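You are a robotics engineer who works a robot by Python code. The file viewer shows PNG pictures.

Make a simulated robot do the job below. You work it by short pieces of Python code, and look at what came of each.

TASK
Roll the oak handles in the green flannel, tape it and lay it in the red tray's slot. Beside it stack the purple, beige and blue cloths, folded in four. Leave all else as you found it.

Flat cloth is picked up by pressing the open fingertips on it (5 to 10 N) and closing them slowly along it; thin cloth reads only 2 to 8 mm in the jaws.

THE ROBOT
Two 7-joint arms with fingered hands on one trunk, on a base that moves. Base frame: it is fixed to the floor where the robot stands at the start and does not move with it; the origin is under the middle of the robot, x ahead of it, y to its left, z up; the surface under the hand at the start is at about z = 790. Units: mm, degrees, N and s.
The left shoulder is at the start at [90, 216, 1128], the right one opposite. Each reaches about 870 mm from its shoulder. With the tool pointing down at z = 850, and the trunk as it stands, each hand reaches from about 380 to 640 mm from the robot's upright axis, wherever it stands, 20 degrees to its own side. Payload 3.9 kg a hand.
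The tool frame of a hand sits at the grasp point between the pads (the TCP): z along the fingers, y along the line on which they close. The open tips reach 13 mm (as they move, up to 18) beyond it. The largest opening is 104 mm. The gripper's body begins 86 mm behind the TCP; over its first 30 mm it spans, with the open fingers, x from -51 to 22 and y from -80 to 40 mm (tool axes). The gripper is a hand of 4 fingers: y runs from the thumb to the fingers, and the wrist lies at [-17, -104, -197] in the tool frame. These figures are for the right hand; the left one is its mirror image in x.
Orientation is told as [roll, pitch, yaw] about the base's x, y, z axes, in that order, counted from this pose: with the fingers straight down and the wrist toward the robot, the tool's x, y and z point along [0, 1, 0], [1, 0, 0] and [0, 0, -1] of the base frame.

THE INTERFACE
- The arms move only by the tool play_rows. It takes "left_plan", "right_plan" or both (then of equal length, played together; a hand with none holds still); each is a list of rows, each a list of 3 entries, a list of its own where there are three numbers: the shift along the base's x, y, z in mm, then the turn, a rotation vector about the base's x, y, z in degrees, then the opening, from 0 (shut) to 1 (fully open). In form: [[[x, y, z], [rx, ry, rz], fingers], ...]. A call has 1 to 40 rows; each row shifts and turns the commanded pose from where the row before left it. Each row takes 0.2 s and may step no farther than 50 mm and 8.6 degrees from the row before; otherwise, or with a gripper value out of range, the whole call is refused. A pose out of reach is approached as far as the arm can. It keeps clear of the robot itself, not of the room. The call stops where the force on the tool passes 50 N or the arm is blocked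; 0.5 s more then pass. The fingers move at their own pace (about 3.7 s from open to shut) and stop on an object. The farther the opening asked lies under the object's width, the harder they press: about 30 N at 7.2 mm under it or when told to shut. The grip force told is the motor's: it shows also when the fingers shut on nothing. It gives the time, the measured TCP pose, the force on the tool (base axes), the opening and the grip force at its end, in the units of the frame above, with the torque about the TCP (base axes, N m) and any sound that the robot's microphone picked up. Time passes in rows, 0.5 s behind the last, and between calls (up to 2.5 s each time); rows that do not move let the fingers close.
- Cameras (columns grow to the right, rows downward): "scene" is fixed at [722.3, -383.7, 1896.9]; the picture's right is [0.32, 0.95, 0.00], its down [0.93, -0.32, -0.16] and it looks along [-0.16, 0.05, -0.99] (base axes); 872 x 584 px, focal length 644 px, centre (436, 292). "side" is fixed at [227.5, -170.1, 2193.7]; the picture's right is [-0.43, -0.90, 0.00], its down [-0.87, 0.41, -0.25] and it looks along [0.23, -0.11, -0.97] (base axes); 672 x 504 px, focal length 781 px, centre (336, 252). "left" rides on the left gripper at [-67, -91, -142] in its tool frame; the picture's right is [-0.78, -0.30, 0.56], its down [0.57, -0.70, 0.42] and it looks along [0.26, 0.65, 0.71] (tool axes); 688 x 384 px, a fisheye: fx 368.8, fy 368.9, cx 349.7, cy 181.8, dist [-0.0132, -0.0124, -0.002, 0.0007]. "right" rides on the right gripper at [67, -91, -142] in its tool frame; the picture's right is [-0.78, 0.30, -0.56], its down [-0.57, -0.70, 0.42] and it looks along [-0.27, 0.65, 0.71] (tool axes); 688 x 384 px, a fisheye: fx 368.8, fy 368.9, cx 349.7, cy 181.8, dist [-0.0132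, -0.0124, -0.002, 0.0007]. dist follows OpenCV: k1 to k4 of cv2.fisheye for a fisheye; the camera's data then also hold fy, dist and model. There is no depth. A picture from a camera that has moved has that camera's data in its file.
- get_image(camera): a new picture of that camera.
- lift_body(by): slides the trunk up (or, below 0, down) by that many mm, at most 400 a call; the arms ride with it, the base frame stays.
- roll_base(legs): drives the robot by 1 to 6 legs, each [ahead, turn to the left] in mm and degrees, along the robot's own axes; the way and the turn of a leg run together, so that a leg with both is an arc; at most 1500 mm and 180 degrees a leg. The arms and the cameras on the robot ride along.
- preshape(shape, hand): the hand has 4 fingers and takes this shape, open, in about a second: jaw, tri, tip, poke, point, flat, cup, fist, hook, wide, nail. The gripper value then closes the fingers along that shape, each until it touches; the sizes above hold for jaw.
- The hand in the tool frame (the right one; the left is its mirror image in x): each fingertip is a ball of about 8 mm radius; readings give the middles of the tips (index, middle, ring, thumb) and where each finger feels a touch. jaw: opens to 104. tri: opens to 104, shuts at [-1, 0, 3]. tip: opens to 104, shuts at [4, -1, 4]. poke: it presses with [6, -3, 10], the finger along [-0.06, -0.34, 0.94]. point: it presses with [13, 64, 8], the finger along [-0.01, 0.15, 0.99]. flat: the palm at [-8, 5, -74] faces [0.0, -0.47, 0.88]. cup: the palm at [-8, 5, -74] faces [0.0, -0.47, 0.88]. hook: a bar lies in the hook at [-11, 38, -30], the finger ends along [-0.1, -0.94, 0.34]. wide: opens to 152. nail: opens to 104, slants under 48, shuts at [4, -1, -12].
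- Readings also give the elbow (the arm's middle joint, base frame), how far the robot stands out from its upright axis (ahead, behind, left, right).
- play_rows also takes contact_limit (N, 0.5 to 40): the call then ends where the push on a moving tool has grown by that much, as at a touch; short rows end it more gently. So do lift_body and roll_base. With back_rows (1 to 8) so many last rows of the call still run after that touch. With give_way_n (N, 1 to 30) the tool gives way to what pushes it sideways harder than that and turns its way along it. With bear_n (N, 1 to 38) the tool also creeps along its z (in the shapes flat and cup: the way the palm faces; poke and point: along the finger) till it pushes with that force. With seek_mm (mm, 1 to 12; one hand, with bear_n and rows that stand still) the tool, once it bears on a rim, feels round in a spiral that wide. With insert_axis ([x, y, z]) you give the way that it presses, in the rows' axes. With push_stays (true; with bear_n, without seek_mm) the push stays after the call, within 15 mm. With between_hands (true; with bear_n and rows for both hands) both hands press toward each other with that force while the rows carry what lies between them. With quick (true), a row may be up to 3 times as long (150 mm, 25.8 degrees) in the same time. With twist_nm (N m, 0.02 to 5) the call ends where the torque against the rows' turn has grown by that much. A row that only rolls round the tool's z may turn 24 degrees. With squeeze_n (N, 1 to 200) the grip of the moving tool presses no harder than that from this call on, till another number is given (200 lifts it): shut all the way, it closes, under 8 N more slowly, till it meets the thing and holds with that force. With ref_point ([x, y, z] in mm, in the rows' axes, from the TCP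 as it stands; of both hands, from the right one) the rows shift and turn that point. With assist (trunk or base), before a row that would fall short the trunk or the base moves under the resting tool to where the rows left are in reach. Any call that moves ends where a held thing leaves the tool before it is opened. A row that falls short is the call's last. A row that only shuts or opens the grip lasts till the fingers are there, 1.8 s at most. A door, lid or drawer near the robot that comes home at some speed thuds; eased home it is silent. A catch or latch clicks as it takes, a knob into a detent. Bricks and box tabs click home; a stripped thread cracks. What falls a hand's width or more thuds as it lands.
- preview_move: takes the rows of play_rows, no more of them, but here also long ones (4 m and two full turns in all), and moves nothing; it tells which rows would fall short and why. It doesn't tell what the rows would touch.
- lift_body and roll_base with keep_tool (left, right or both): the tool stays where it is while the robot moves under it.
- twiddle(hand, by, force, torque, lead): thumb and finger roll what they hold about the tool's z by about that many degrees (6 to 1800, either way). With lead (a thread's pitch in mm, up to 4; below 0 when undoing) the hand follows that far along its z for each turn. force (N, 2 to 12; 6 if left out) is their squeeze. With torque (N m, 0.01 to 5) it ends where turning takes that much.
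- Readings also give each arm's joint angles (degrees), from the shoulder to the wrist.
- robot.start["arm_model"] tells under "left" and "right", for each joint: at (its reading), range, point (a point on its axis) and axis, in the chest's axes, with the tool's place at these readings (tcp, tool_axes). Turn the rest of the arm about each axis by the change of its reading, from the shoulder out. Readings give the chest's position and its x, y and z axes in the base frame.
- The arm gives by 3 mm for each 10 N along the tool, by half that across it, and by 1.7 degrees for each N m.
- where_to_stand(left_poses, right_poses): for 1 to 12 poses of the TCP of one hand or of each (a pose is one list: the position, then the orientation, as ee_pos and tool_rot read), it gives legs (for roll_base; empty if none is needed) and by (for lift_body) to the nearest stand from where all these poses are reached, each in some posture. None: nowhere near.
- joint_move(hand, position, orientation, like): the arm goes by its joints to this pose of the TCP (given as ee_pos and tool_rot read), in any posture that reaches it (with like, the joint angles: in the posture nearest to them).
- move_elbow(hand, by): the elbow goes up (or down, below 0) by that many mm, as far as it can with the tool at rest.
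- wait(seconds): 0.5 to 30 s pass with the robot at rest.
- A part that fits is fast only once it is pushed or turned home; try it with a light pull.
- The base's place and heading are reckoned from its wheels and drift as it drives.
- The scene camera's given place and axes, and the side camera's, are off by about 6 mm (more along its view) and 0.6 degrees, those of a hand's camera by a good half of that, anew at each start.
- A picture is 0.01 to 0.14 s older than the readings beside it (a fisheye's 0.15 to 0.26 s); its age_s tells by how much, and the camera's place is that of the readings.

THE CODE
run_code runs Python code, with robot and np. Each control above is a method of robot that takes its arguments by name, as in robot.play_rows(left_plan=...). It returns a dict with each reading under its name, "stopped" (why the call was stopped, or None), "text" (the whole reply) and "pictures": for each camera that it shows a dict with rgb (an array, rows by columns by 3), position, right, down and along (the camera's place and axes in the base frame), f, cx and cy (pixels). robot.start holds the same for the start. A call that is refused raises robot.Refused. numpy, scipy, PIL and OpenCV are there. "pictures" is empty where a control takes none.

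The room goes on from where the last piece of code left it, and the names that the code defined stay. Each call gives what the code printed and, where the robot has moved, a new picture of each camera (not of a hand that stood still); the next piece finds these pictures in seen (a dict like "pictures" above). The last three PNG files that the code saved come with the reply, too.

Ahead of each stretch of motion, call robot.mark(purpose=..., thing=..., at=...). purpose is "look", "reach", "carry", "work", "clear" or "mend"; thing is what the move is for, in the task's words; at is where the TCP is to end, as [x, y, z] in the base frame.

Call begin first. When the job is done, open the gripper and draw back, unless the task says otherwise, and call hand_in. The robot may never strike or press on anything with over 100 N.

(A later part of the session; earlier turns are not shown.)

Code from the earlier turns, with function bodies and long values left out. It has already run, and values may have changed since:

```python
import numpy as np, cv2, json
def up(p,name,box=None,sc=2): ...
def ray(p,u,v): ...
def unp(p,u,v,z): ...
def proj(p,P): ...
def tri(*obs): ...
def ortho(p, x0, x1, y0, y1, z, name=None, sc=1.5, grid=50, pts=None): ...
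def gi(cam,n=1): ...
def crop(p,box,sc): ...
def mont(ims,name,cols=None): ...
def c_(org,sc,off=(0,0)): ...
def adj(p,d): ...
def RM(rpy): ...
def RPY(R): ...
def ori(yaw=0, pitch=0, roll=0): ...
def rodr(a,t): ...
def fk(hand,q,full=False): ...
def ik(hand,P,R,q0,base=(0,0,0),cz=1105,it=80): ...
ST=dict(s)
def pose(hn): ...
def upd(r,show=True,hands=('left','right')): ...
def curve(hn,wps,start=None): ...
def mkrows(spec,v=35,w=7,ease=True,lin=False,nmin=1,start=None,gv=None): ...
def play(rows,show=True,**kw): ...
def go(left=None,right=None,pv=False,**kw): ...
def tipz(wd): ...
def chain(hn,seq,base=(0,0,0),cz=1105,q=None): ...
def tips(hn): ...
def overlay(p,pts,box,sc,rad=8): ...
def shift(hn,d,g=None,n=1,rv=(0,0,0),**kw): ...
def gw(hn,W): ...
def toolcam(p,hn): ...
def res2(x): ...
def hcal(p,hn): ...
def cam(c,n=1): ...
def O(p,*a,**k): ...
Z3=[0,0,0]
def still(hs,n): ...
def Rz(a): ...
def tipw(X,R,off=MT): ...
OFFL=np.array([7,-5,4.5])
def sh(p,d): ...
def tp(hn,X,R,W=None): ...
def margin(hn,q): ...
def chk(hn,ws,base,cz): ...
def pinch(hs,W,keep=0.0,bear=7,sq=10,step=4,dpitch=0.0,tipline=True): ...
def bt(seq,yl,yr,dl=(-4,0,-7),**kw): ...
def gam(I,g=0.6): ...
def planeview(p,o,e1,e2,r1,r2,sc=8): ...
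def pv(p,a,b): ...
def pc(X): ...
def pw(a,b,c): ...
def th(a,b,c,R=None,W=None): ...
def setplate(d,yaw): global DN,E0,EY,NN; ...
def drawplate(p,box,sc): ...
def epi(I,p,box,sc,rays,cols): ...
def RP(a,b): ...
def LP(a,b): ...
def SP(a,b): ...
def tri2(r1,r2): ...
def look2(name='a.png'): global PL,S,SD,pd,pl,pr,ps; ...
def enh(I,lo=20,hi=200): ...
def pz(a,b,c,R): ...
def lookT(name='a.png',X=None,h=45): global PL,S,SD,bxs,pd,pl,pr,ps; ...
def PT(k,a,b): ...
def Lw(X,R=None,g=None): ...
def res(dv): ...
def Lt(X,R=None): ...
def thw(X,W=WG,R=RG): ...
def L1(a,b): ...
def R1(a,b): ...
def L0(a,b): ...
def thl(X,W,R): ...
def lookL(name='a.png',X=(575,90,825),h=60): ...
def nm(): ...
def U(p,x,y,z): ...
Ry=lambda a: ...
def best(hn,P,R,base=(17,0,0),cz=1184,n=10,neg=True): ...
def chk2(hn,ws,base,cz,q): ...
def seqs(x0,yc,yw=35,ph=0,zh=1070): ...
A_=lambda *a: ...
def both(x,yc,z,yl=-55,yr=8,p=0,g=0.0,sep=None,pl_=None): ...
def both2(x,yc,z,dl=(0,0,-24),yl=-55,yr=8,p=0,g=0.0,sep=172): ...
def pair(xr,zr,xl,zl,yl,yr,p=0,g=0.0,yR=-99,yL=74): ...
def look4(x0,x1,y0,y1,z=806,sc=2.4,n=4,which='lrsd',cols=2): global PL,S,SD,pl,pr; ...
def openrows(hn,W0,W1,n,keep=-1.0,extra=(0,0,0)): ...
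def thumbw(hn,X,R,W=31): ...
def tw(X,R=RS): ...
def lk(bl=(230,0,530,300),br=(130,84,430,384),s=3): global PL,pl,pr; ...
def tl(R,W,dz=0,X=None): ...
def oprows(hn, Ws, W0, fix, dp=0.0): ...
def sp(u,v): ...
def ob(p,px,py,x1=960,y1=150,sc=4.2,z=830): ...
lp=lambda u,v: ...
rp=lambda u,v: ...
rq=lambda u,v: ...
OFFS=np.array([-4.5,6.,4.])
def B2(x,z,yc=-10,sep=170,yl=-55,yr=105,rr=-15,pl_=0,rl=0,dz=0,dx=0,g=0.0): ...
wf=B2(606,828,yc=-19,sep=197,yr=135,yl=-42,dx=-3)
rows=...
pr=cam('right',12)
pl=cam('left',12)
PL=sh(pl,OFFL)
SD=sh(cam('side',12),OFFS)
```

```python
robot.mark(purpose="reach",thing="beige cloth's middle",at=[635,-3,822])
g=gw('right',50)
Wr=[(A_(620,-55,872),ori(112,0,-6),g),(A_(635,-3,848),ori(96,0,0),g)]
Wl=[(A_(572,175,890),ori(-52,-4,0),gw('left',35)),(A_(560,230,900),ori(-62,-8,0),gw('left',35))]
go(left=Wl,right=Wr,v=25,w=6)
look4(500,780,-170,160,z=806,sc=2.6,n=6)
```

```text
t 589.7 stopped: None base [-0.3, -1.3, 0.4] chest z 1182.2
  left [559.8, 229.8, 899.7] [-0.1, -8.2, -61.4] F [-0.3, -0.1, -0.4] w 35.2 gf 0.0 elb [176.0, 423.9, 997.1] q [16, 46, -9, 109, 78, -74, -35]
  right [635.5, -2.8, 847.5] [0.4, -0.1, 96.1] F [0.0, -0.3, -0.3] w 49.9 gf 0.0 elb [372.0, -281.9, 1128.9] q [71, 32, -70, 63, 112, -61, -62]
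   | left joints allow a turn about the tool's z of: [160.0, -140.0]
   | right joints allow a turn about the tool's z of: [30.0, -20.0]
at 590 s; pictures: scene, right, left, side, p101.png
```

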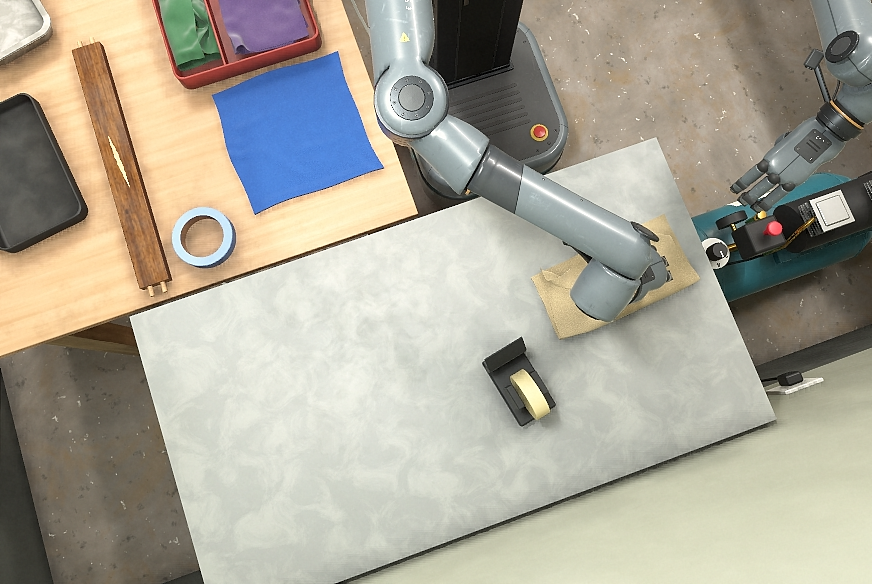

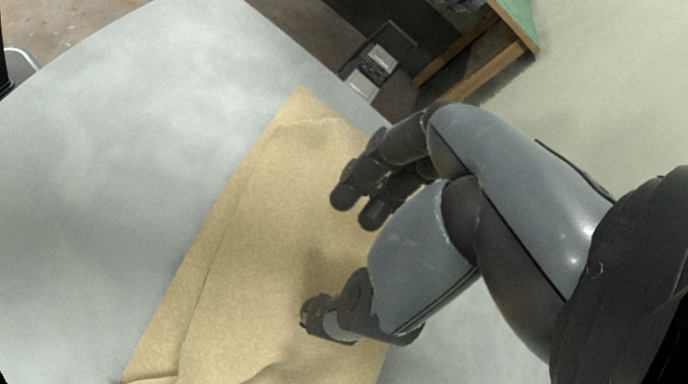

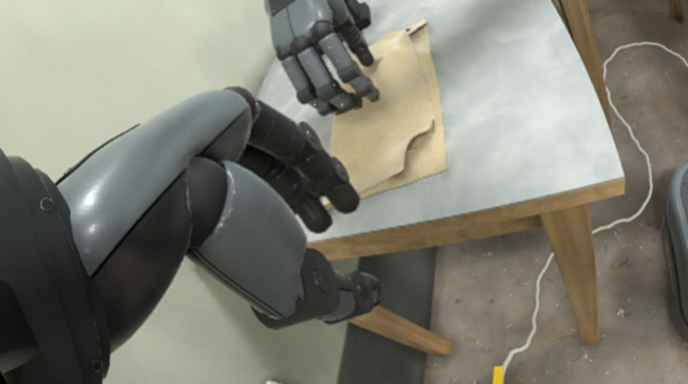

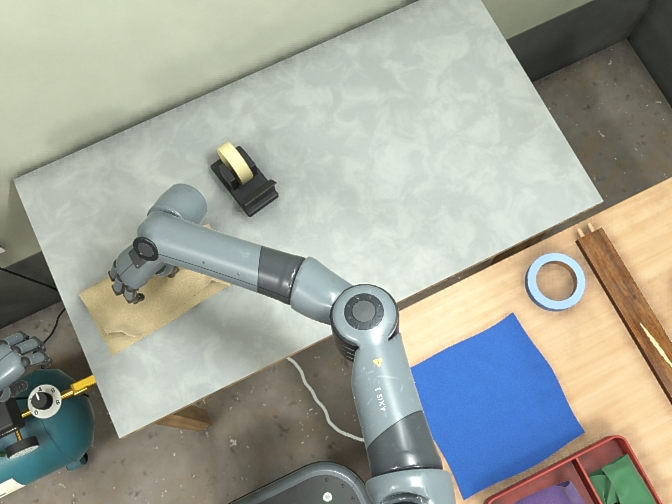

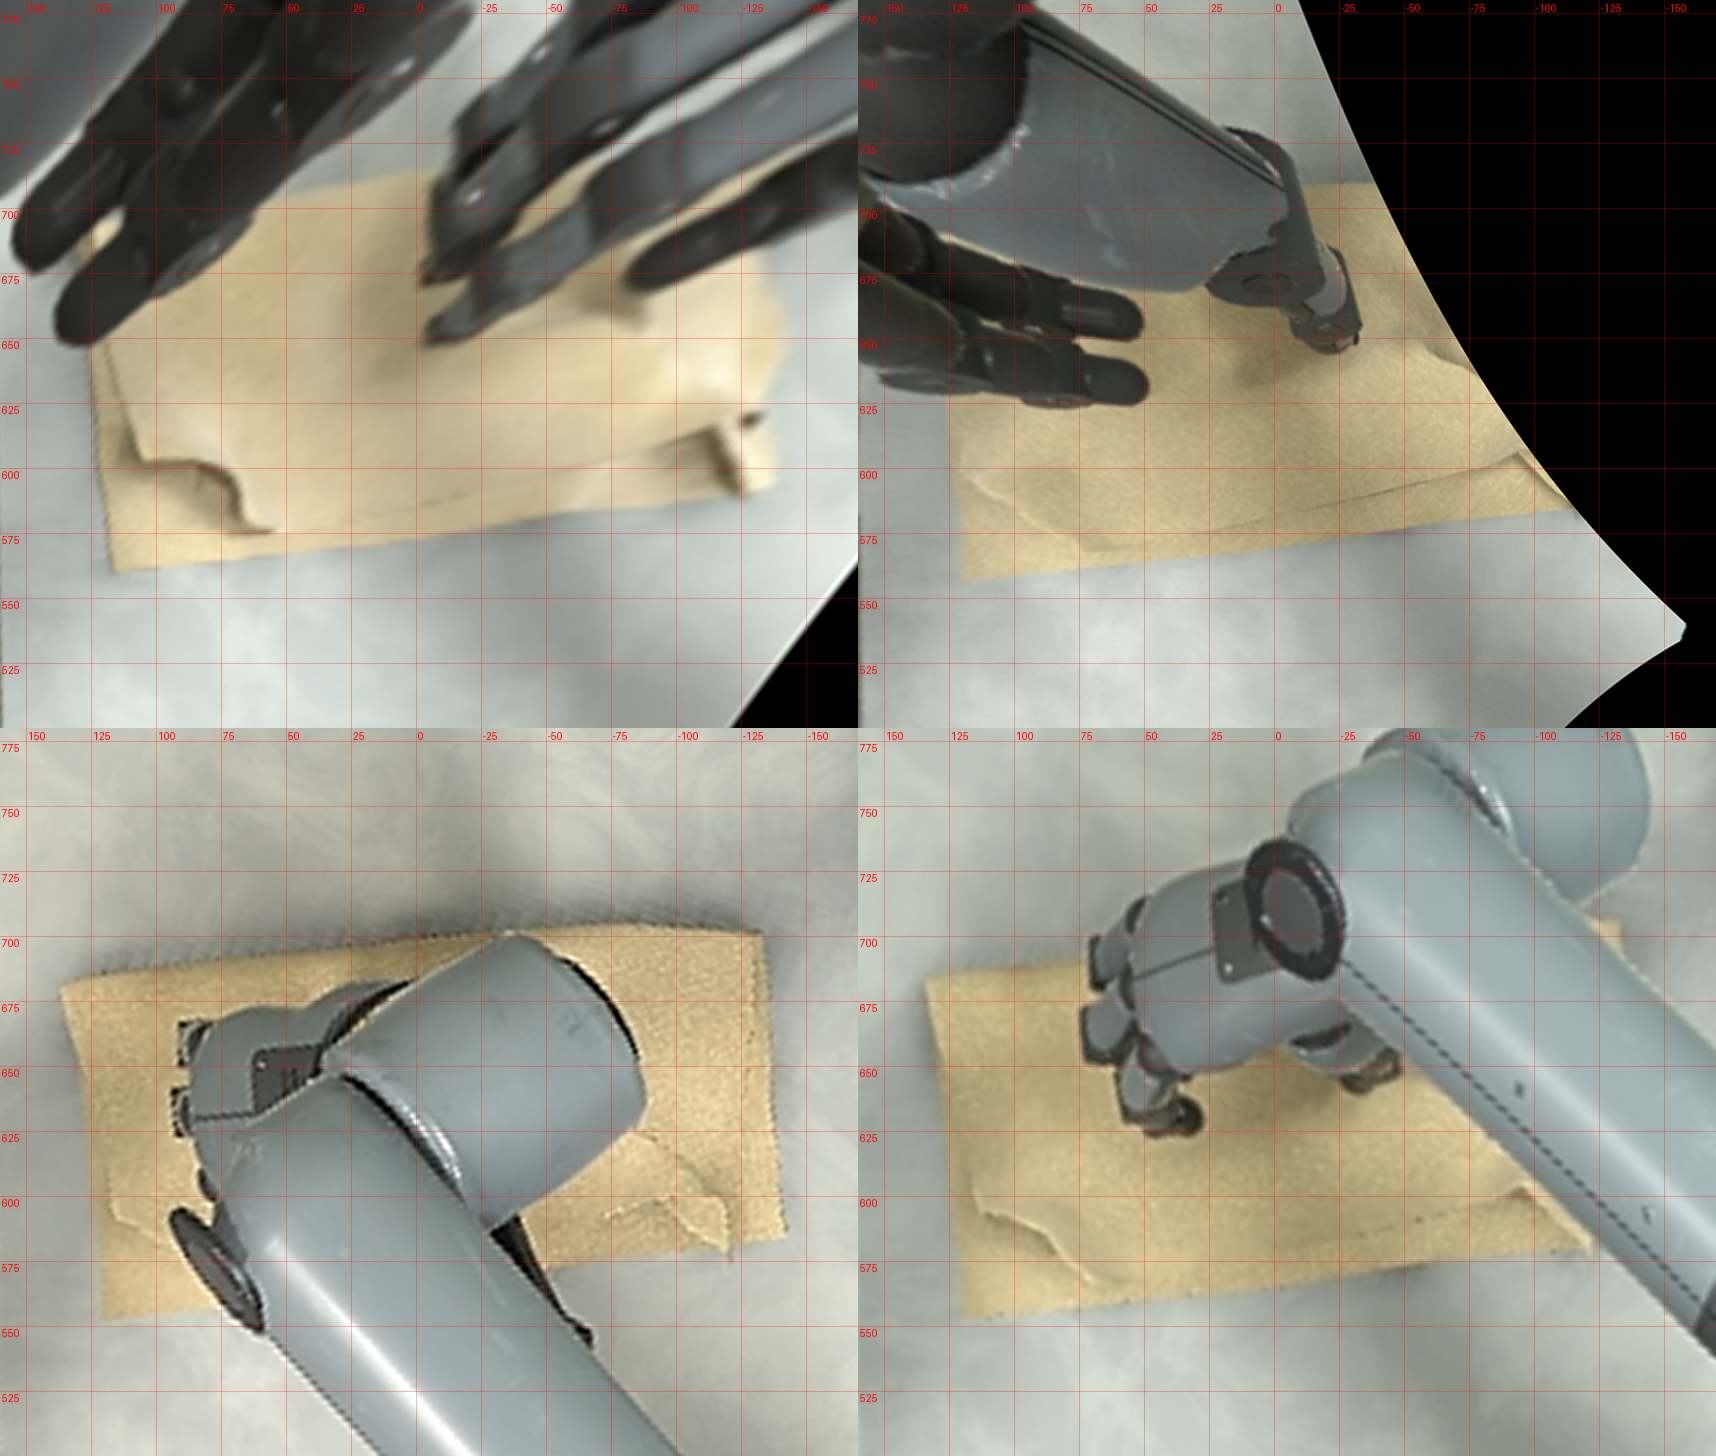

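```python
go(right=[(A_(637,-2,824),ori(96,0,0),gw('right',50))],v=10)
play(still(['right'],7),bear_n=7)
robot.mark(purpose="work",thing="beige cloth (second fold)",at=[637,0,818])
pinch(['right'],50,keep=0.3,sq=22,bear=7,tipline=False)
pr=cam('right',6);pl=cam('left',6)
mont([gam(crop(pl,(280,0,500,220),4),1.2),gam(crop(pr,(150,84,450,384),2.93),0.9)],nm(),2)
```

```text
t 590.9 stopped: None base [-0.3, -1.3, 0.4] chest z 1182.2
  right [636.2, -2.3, 824.6] [-0.1, 0.1, 96.1] F [0.0, 0.0, 0.2] w 49.9 gf 0.1 elb [369.9, -275.0, 1117.1] q [69, 29, -70, 60, 111, -60, -64]
   | right joints allow a turn about the tool's z of: [30.0, -20.0]
t 592.4 stopped: None base [-0.3, -1.3, 0.4] chest z 1182.2
  right [636.9, -1.8, 820.4] [-0.3, -0.3, 96.1] F [-0.7, -1.2, 7.7] w 50.4 gf 0.0 elb [370.0, -271.9, 1114.2] q [69, 29, -70, 59, 110, -60, -65]
   | left_mean force: [-0.22, 0.03, -0.33]
   | right_mean force: [-0.31, -0.63, 4.44]
   | right joints allow a turn about the tool's z of: [30.0, -20.0]
t 598.2 stopped: None base [-0.3, -1.3, 0.4] chest z 1182.2
  right [635.5, 5.8, 819.0] [-0.3, 0.0, 96.1] F [0.4, -1.6, 7.4] w 8.7 gf 22.0 elb [371.1, -267.0, 1113.0] q [69, 28, -70, 59, 110, -60, -64]
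   | left_mean force: [-0.2, -0.06, -0.44]
   | right_mean force: [0.4, -1.56, 7.17]
   | right joints allow a turn about the tool's z of: [30.0, -20.0]
at 598 s; pictures: scene, right, side, p102.png
```

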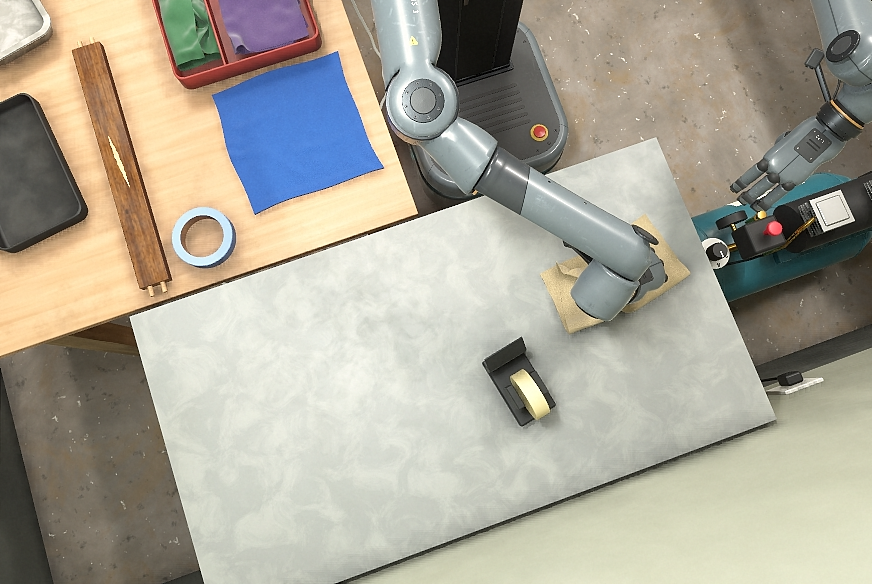

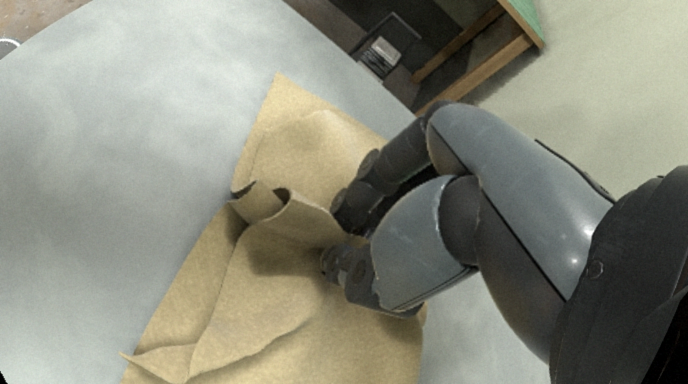

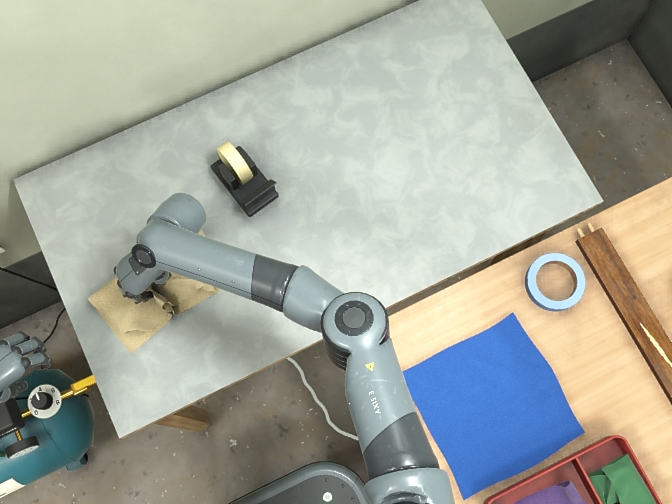

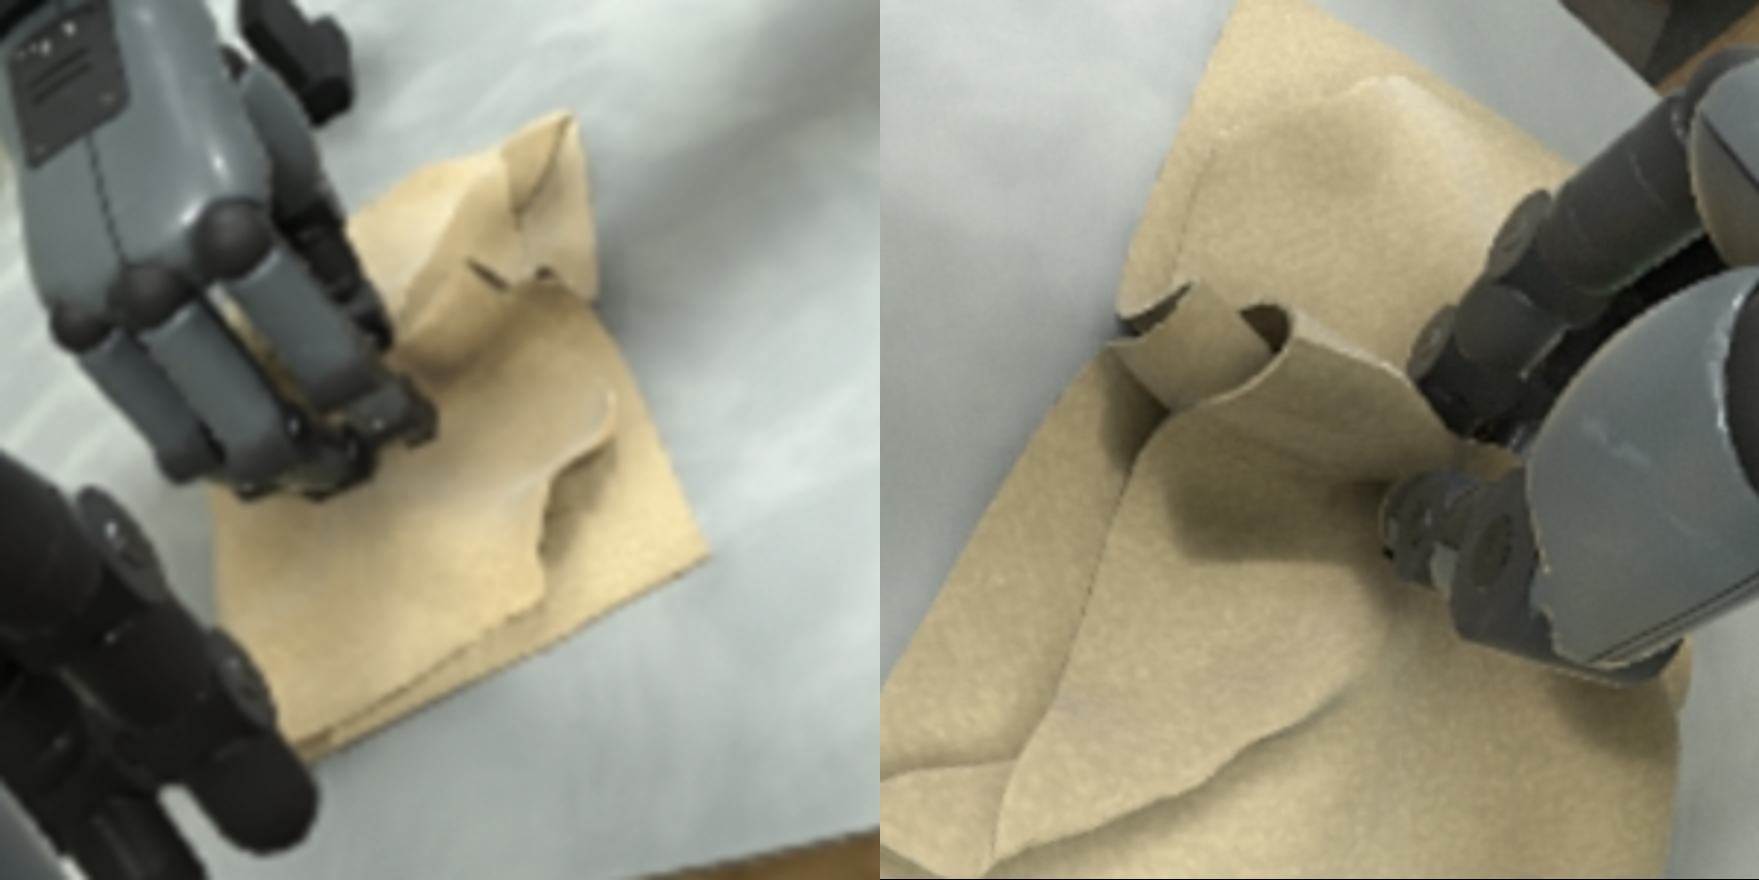

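```python
robot.mark(purpose="carry",thing="beige cloth",at=[615,5,972])
go(right=[(A_(634,6,870),ori(96,0,0),0.0),(A_(618,5,972),ori(94,0,0),0.0)],v=13)
pr=cam('right',6);pl=cam('left',6);S=sh(cam('scene',4),OFFS);SD=sh(cam('side',4),OFFS);PL=sh(pl,OFFL)
mont([gam(crop(pl,(280,0,500,220),4),1.2),gam(crop(pr,(150,84,450,384),2.93),0.9)],nm(),2)
```

```text
t 601.4 stopped: None base [-0.3, -1.3, 0.4] chest z 1181.7
  right [618.0, 4.4, 967.7] [0.0, 0.1, 94.1] F [-0.2, -0.3, -0.2] w 3.0 gf 21.6 elb [368.1, -319.8, 1181.1] q [78, 42, -67, 80, 112, -65, -46]
   | right joints allow a turn about the tool's z of: [210.0, -50.0]
at 602 s; pictures: scene, right, side, p103.png
```

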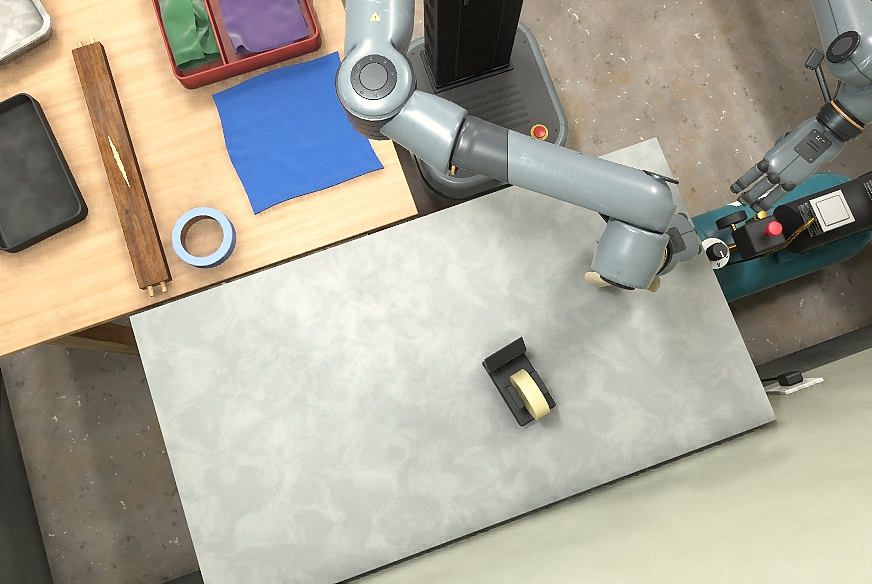

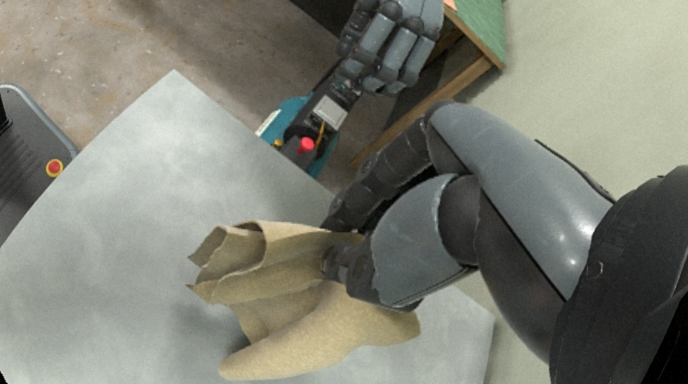

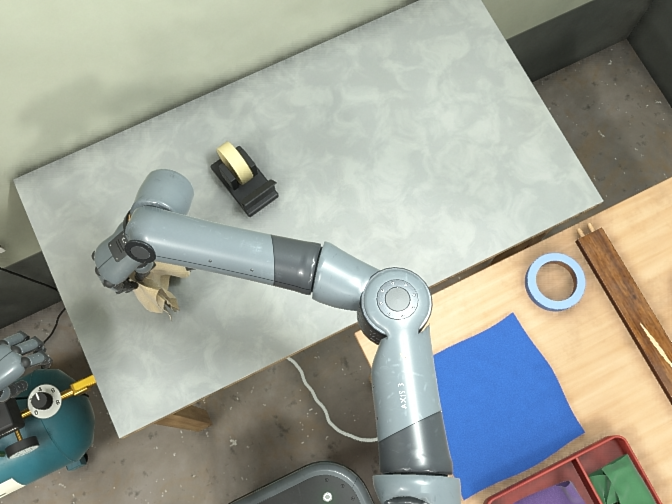

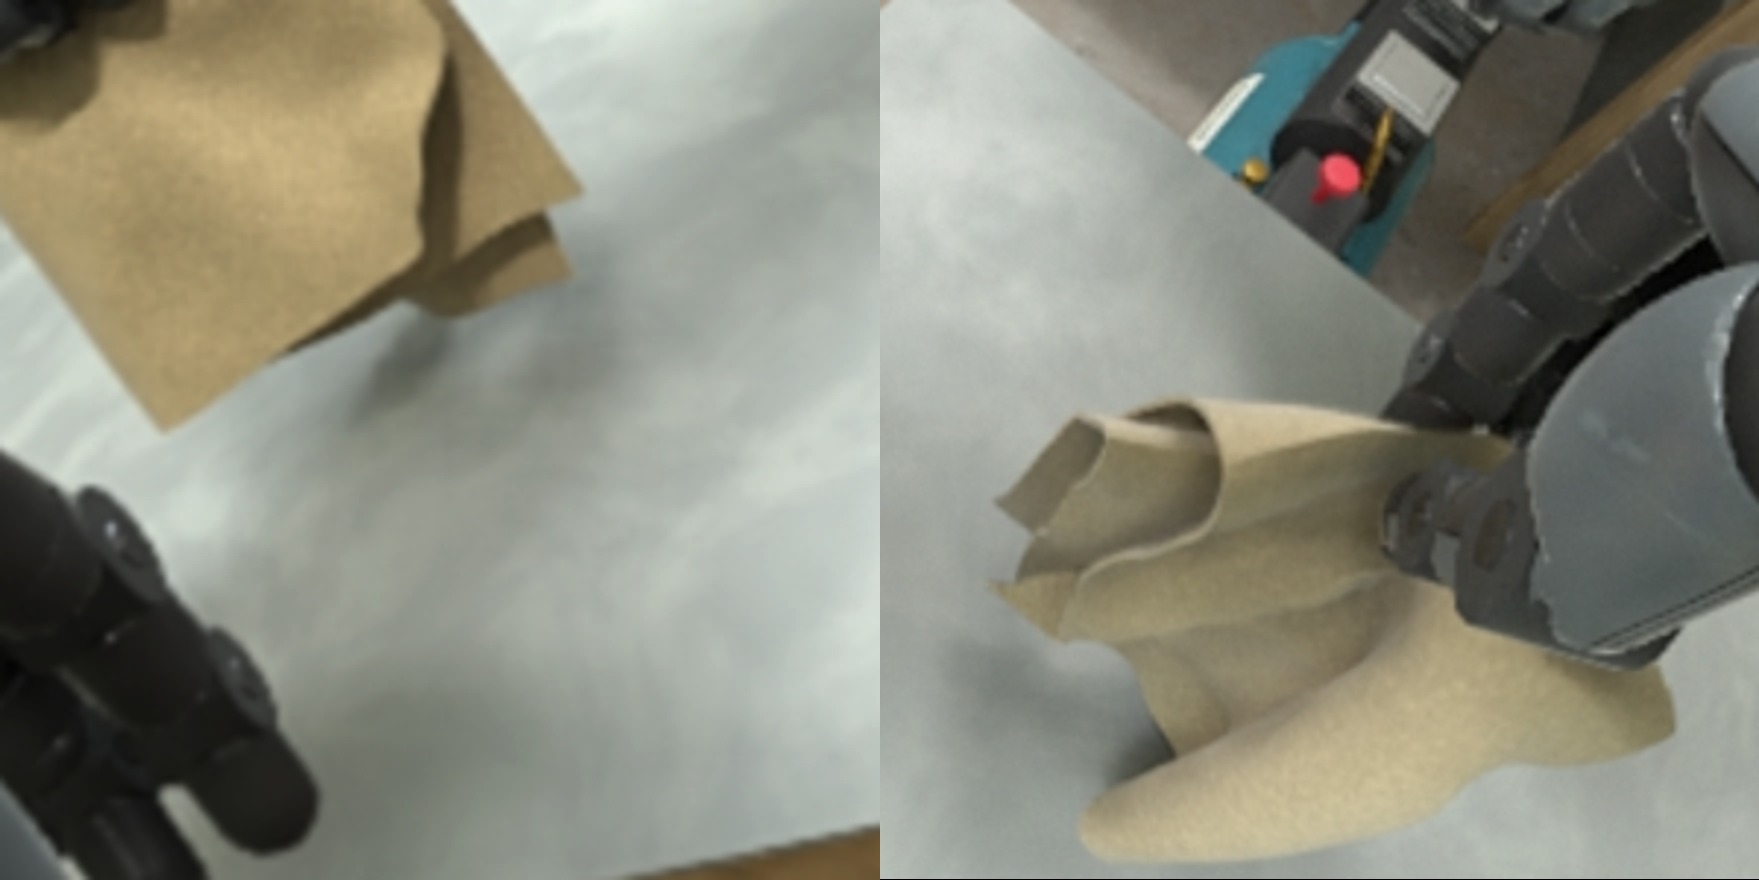

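```python
pr=cam('right',10);pl=cam('left',10);S=sh(cam('scene',10),OFFS);SD=sh(cam('side',10),OFFS);PL=sh(pl,OFFL)
print(robot.wait(seconds=0.5)['text'][:0]) if False else None
mont([gam(crop(pr,(170,200,440,384),4.5),0.9),gam(crop(SD,(100,235,210,330),8.7),1.2)],nm(),2)
mont([gam(crop(pl,(240,0,460,130),5),1.2),gam(crop(S,(570,220,680,310),7.2),1.2)],nm(),2)
print(ST['right_fingertips'])
```

```text
[[8.0, 9.8, 3.7], [-11.2, 8.6, 3.2], [-30.6, 3.8, -0.4], [0.1, -4.7, 1.4]]
at 602 s; pictures: p105.png
```

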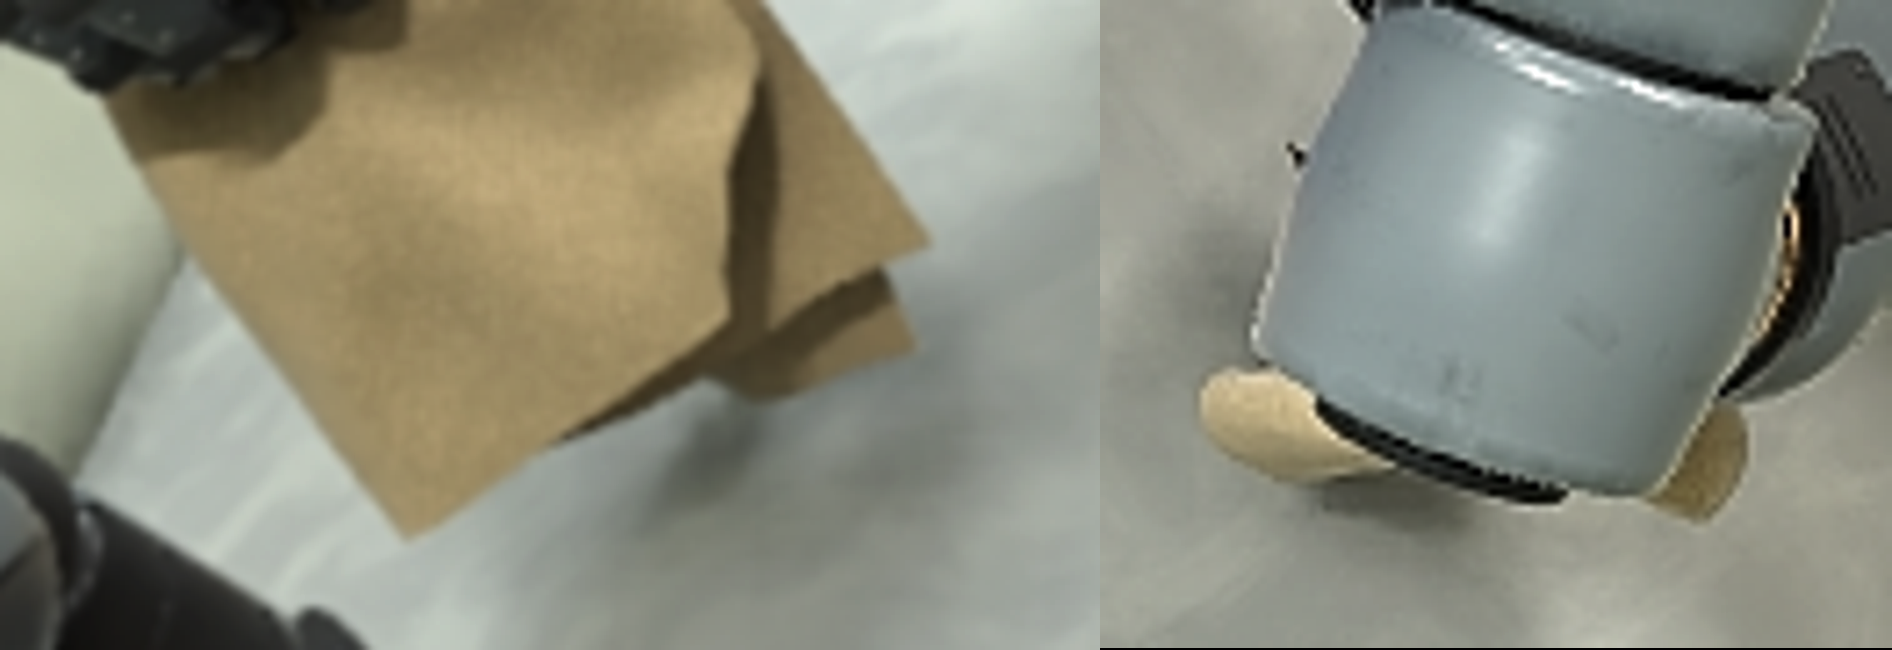

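```python
mont([gam(crop(pr,(170,200,440,384),4),0.9),gam(crop(SD,(100,235,210,330),7.7),1.2)],nm(),2)
for n_,a in [('finger half fold corner',[(PL,240+410/5,540/5)]),]: pass
print(tri((pr,220,366),(S,585+(0),279)),tri((pr,220,366),(SD,190,272)))
print(tri((pr,188,256),(PL,240+930/5,243/5)),tri((pr,187,285),(PL,240+915/5,350/5)))
```

```text
(array([620.9, -61.1, 837.9]), [2.2, 2.2]) (array([598.5, -72.4, 934.1]), [2.5, 2.5])
(array([560.3,  -3.1, 845.4]), [2.4, 2.4]) (array([576.4, -13.1, 816.4]), [6.0, 6.0])
at 602 s; pictures: p106.png
```

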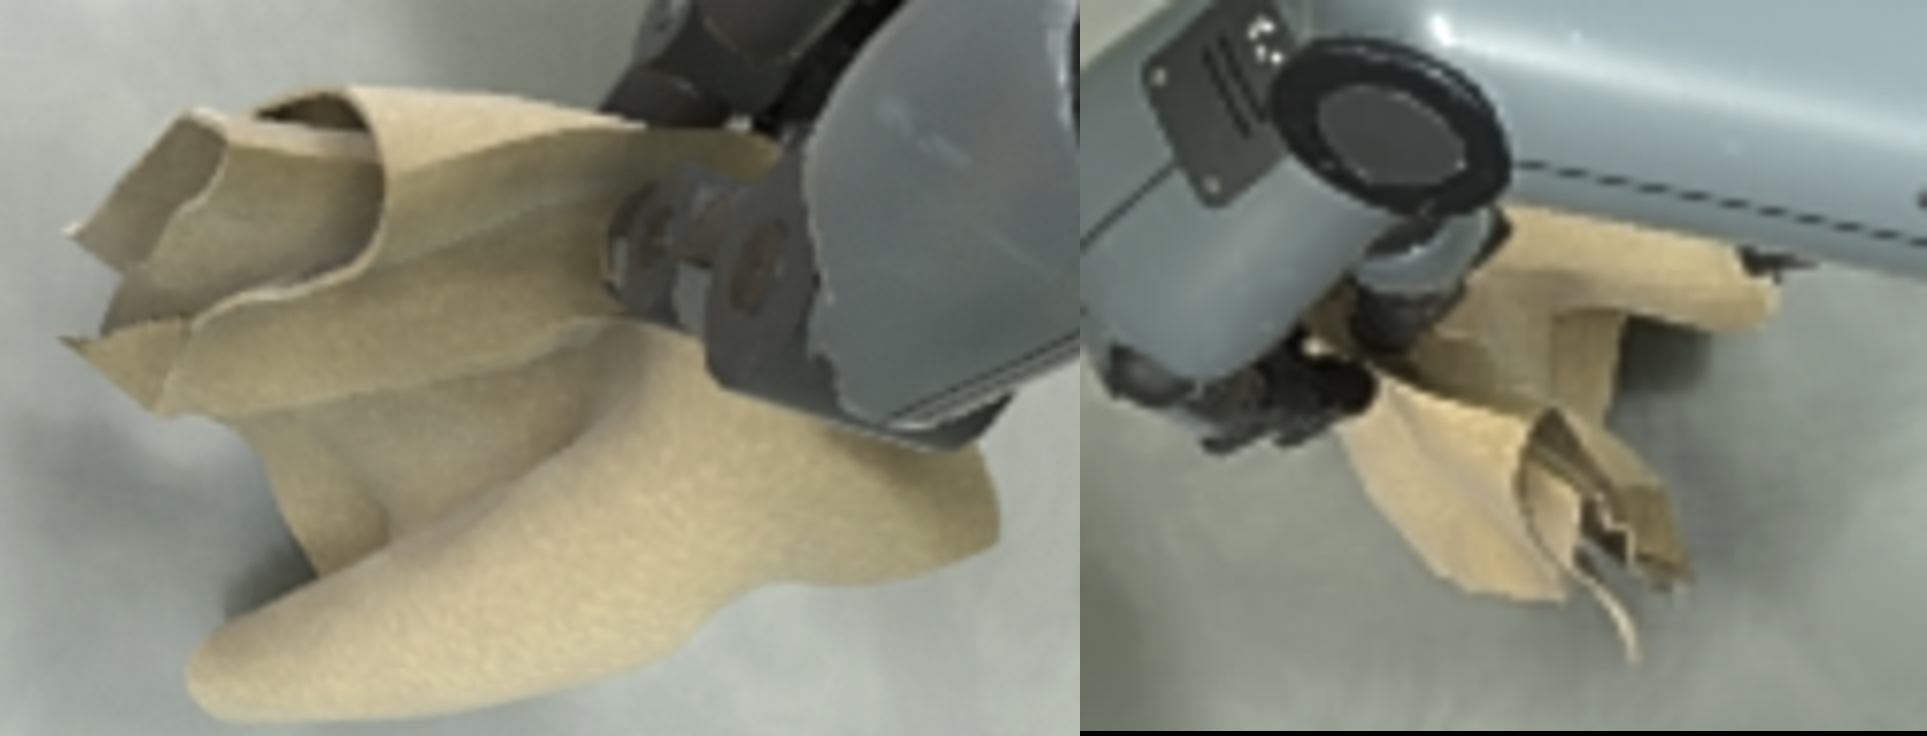

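```python
from PIL import ImageDraw
def epi(pa,u,v,pb,zs): return [proj(pb,unp(pa,u,v,z)) for z in zs]
im=gam(crop(SD,(100,235,210,330),9),1.2);d=ImageDraw.Draw(im)
im2=gam(crop(pr,(170,200,440,384),4),0.9);d2=ImageDraw.Draw(im2)
for (u,v),c in zip([(391,11),(385.6,64),(426,48.6),(322,108),(423,70)],['red','blue','green','magenta','cyan']):
    zs=np.arange(810,950,10)
    for z,q in zip(zs,epi(PL,u,v,SD,zs)):
        x,y=(q[0]-100)*9,(q[1]-235)*9;d.ellipse([x-2,y-2,x+2,y+2],fill=c)
        if z%20==0:d.text((x+3,y),str(z),fill=c)
    for z,q in zip(zs,epi(PL,u,v,pr,zs)):
        x,y=(q[0]-170)*4,(q[1]-200)*4;d2.ellipse([x-2,y-2,x+2,y+2],fill=c)
        if z%20==0:d2.text((x+3,y),str(z),fill=c)
mont([im,im2],nm(),2)
```

```text
at 602 s; pictures: none, as the robot has not moved
```

```python
mont([im,im2.crop((0,0,900,736))],nm(),2)
```

```text
at 602 s; pictures: p108.png
```

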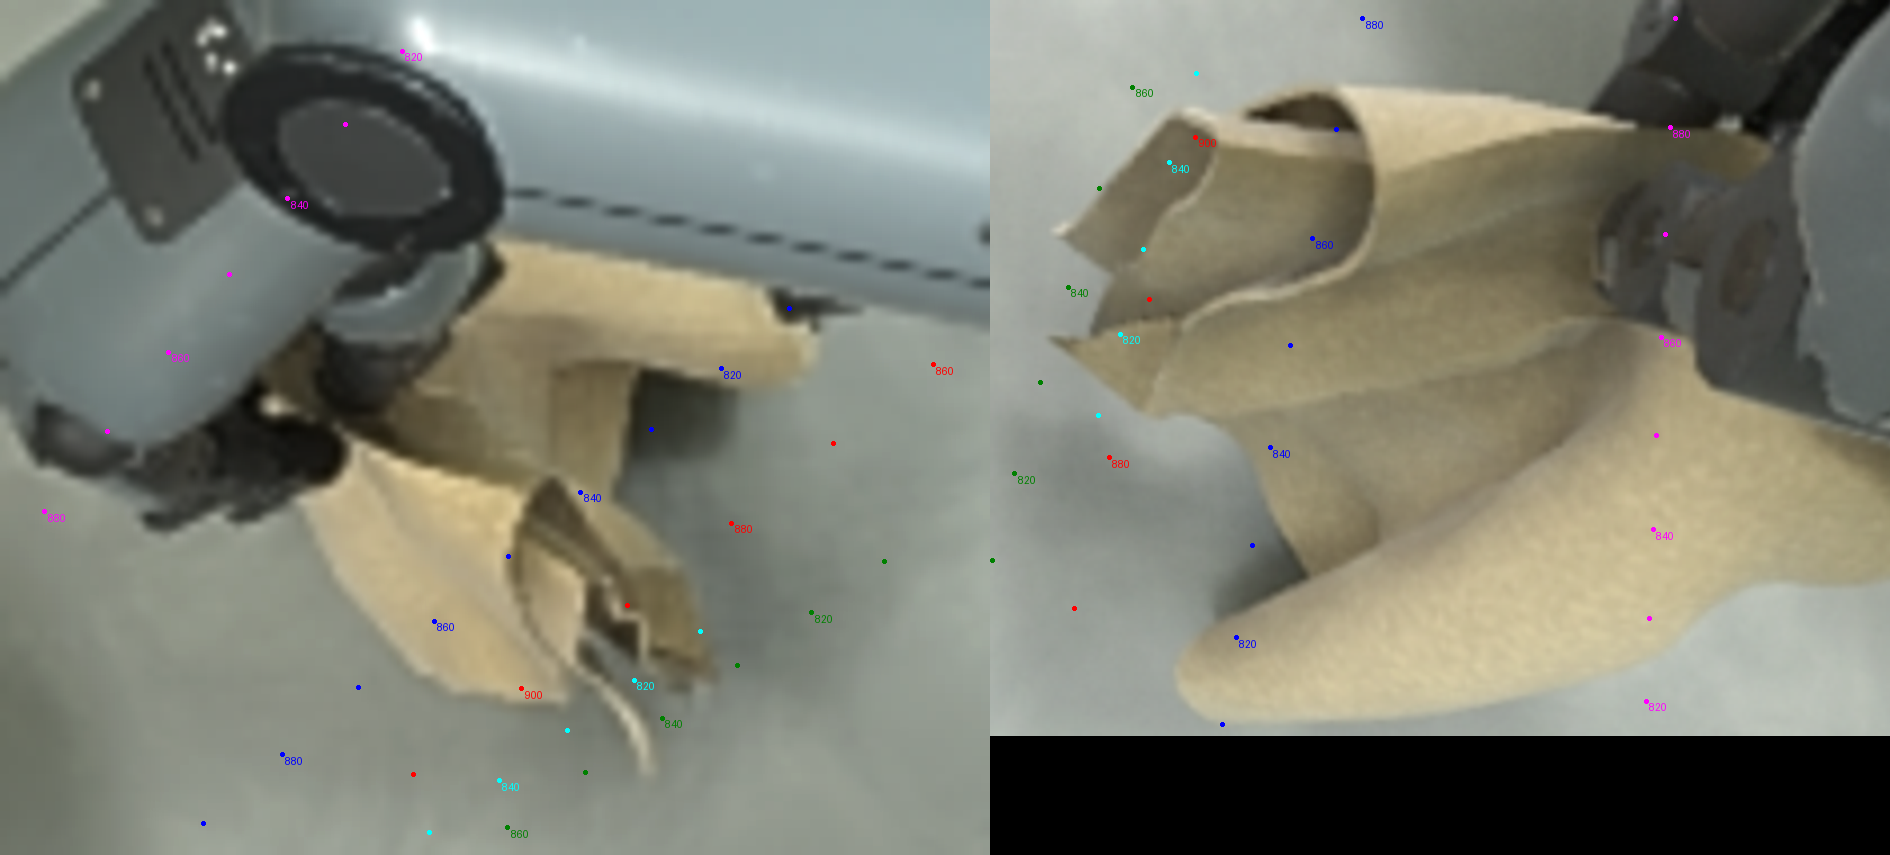

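```python
sq=lambda x,y:(SD,100+x/9,235+y/9)
print('loop top',tri((PL,391,11),sq(565,700)))
print('loop low',tri((PL,385.6,64),sq(420,680)))
print('B corner',tri((PL,426,48.6),sq(648,772)),tri((pr,170+(1055-990)/4,200+232/4),sq(648,772)))
print('inner apex',tri((pr,170+(1180-990)/4,200+112/4),sq(585,650)),tri((pr,170+(1180-990)/4,200+112/4),sq(590,590)))
print('outer apex',tri((pr,170+(1340-990)/4,200+90/4),sq(515,545)))
print('D tip',tri((pr,170+(1052-990)/4,200+338/4),sq(718,680)))
print('flute tip',tri((pr,170+(1180-990)/4,200+680/4),sq(815,345)))
print('ridge fold end',tri((pr,420,330),(S,570+(1745-1100)/7.2,220+450/7.2)))
for y in(0,10,20,30):
    o,d_=ray(PL,322,108);print((o+d_*(y-o[1])/d_[1]).round())
```

```text
loop top (array([565.8,  -2. , 897.1]), [3.3, 3.3])
loop low (array([590. ,  26.1, 864.1]), [3.3, 3.3])
B corner (array([559.8,  -4.6, 843.7]), [3.5, 3.5]) (array([557.5,  -4.5, 839.7]), [0.4, 0.4])
inner apex (array([560.5, -13.6, 938.1]), [2.1, 2.1]) (array([561.9, -22.8, 962.2]), [0.2, 0.2])
outer apex (array([573.2, -14.7, 973. ]), [0.9, 0.9])
D tip (array([567.8, -23.7, 844.2]), [1.2, 1.2])
flute tip (array([611.8, -68.7, 878.3]), [1.8, 1.8])
ridge fold end (array([673.5,  -5.8, 974.2]), [5.3, 5.3])
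[709.   0. 829.]
[700.  10. 836.]
[692.  20. 843.]
[683.  30. 849.]
at 602 s; pictures: none, as the robot has not moved
```

```python
for (u,v) in [(426,48.6),(410,56),(395,64)]: print(unp(PL,u,v,841).round(1))
b0=tuple(ST['robot x, y, heading'])
Wr=[(A_(605,-15,995),ori(50,0,0),0.0),(A_(595,-45,1015),ori(0,0,0),0.0)]
Bn=np.array([582,14,888.])
for yaw,roll in((10,-55),(0,-55),(10,-40),(0,-70)):
    R=ori(yaw,0,roll);Pb=Bn+[3,-12,14]-OFFL
    ws=[(A_(560,190,930),ori(-30,-4,-28),0.2),(Pb-R[:,2]*75,R,0.2),(Pb,R,0.2),(A_(570,70,1000),ori(yaw,0,-10),0)]
    print(yaw,roll,chk2('left',ws,b0,1182,ST['left_joint angles']))
print(chk2('right',Wr,b0,1182,ST['right_joint angles']))
R=ori(5,0,-55);g=gw('left',22)
Wl=[(A_(562,185,930),ori(-30,-4,-28),g),(Pb-R[:,2]*85,R,g)]
go(left=Wl,right=Wr,pv=True)
```

```text
[565.2  -9.9 841. ]
[583.7  -8.3 841. ]
[601.3  -5.2 841. ]
10 -55 ['e0 m35 j6 -67', 'e0 m22 j6 -50', 'e0 m31 j6 -44', 'e0 m22 j6 -90']
0 -55 ['e0 m35 j6 -67', 'e0 m28 j6 -49', 'e0 m33 j6 -43', 'e0 m22 j6 -82']
10 -40 ['e0 m35 j6 -67', 'e0 m21 j6 -65', 'e0 m31 j6 -58', 'e0 m21 j6 -88']
0 -70 ['e0 m35 j6 -67', 'e0 m33 j6 -41', 'e0 m37 j6 -34', 'e0 m22 j6 -83']
['e0 m38 j6 -50', 'e0 m28 j6 -76']
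15 rows: every row is in reach
left fingertips at the last pose, as now bent (base frame): [[598.0, 70.0, 951.0], [597.0, 81.0, 935.0], [596.0, 96.0, 919.0], [546.0, 71.0, 945.0]]
right fingertips at the last pose, as now bent (base frame): [[605.0, -37.0, 1011.0], [604.0, -56.0, 1012.0], [599.0, -75.0, 1015.0], [590.0, -45.0, 1014.0]]
at 602 s; pictures: scene, side
```

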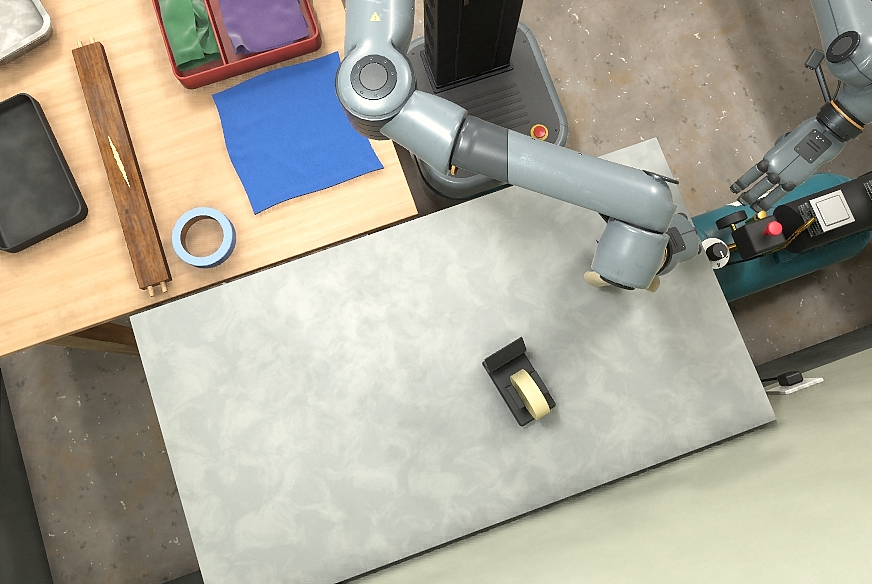

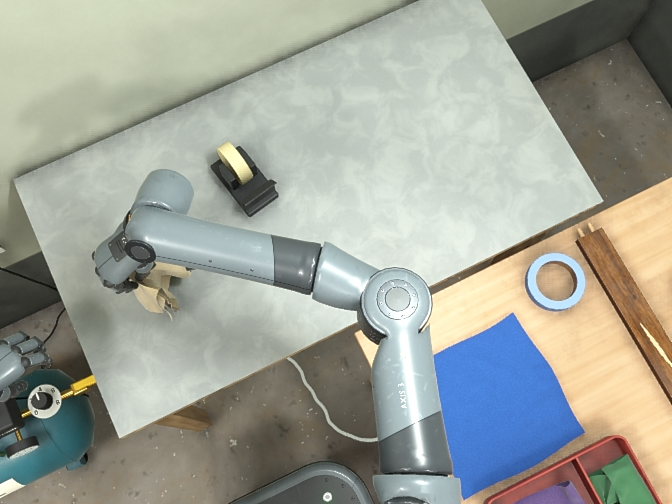

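```python
robot.mark(purpose="mend",thing="beige cloth's tucked corner",at=[578,8,898])
R=ori(5,0,-55);g=gw('left',22)
Wl=[(A_(562,190,930),ori(-30,-4,-28),g),(Pb-R[:,2]*95,R,g)]
go(left=Wl,right=Wr,v=20,w=4.5)
def shots(n=6):
    global pr,pl,PL,S,SD
    pr=cam('right',n);pl=cam('left',n);S=sh(cam('scene',n),OFFS);SD=sh(cam('side',n),OFFS);PL=sh(pl,OFFL)
def cpt(p,X,half,sc,g=1.0):
    u,v=proj(p,np.array(X,float))[:2];u=int(u);v=int(v);box=(u-half,v-half,u+half,v+half);print(box,sc)
    return gam(crop(p,box,sc),g)
shots(2);shots(6)
mont([gam(crop(pl,(250,30,550,330),3),1.1),gam(crop(pr,(140,84,440,384),3),0.9)],nm(),2)
mont([cpt(S,(590,-20,930),60,7.5,1.2),cpt(SD,(590,-20,930),60,7.5,1.2)],nm(),2)
```

```text
t 607.3 stopped: None base [-0.3, -1.3, 0.4] chest z 1182.2
  left [570.6, 83.9, 952.1] [-55.1, 0.2, 5.2] F [0.2, 0.5, -0.2] w 24.4 gf 0.0 elb [137.1, 329.0, 918.9] q [7, 23, -14, 122, 43, -59, 53]
  right [595.1, -45.0, 1014.7] [0.1, -0.2, -0.2] F [-0.1, -0.3, -0.1] w 2.3 gf 22.5 elb [337.1, -377.9, 1231.0] q [84, 58, -81, 118, 55, -74, 86]
   | left joints allow a turn about the tool's z of: [210.0, -120.0]
   | right joints allow a turn about the tool's z of: [110.0, -220.0]
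(558, 181, 678, 301) 7.5
(101, 230, 221, 350) 7.5
at 607 s; pictures: scene, right, left, side, p109.png, p110.png
```

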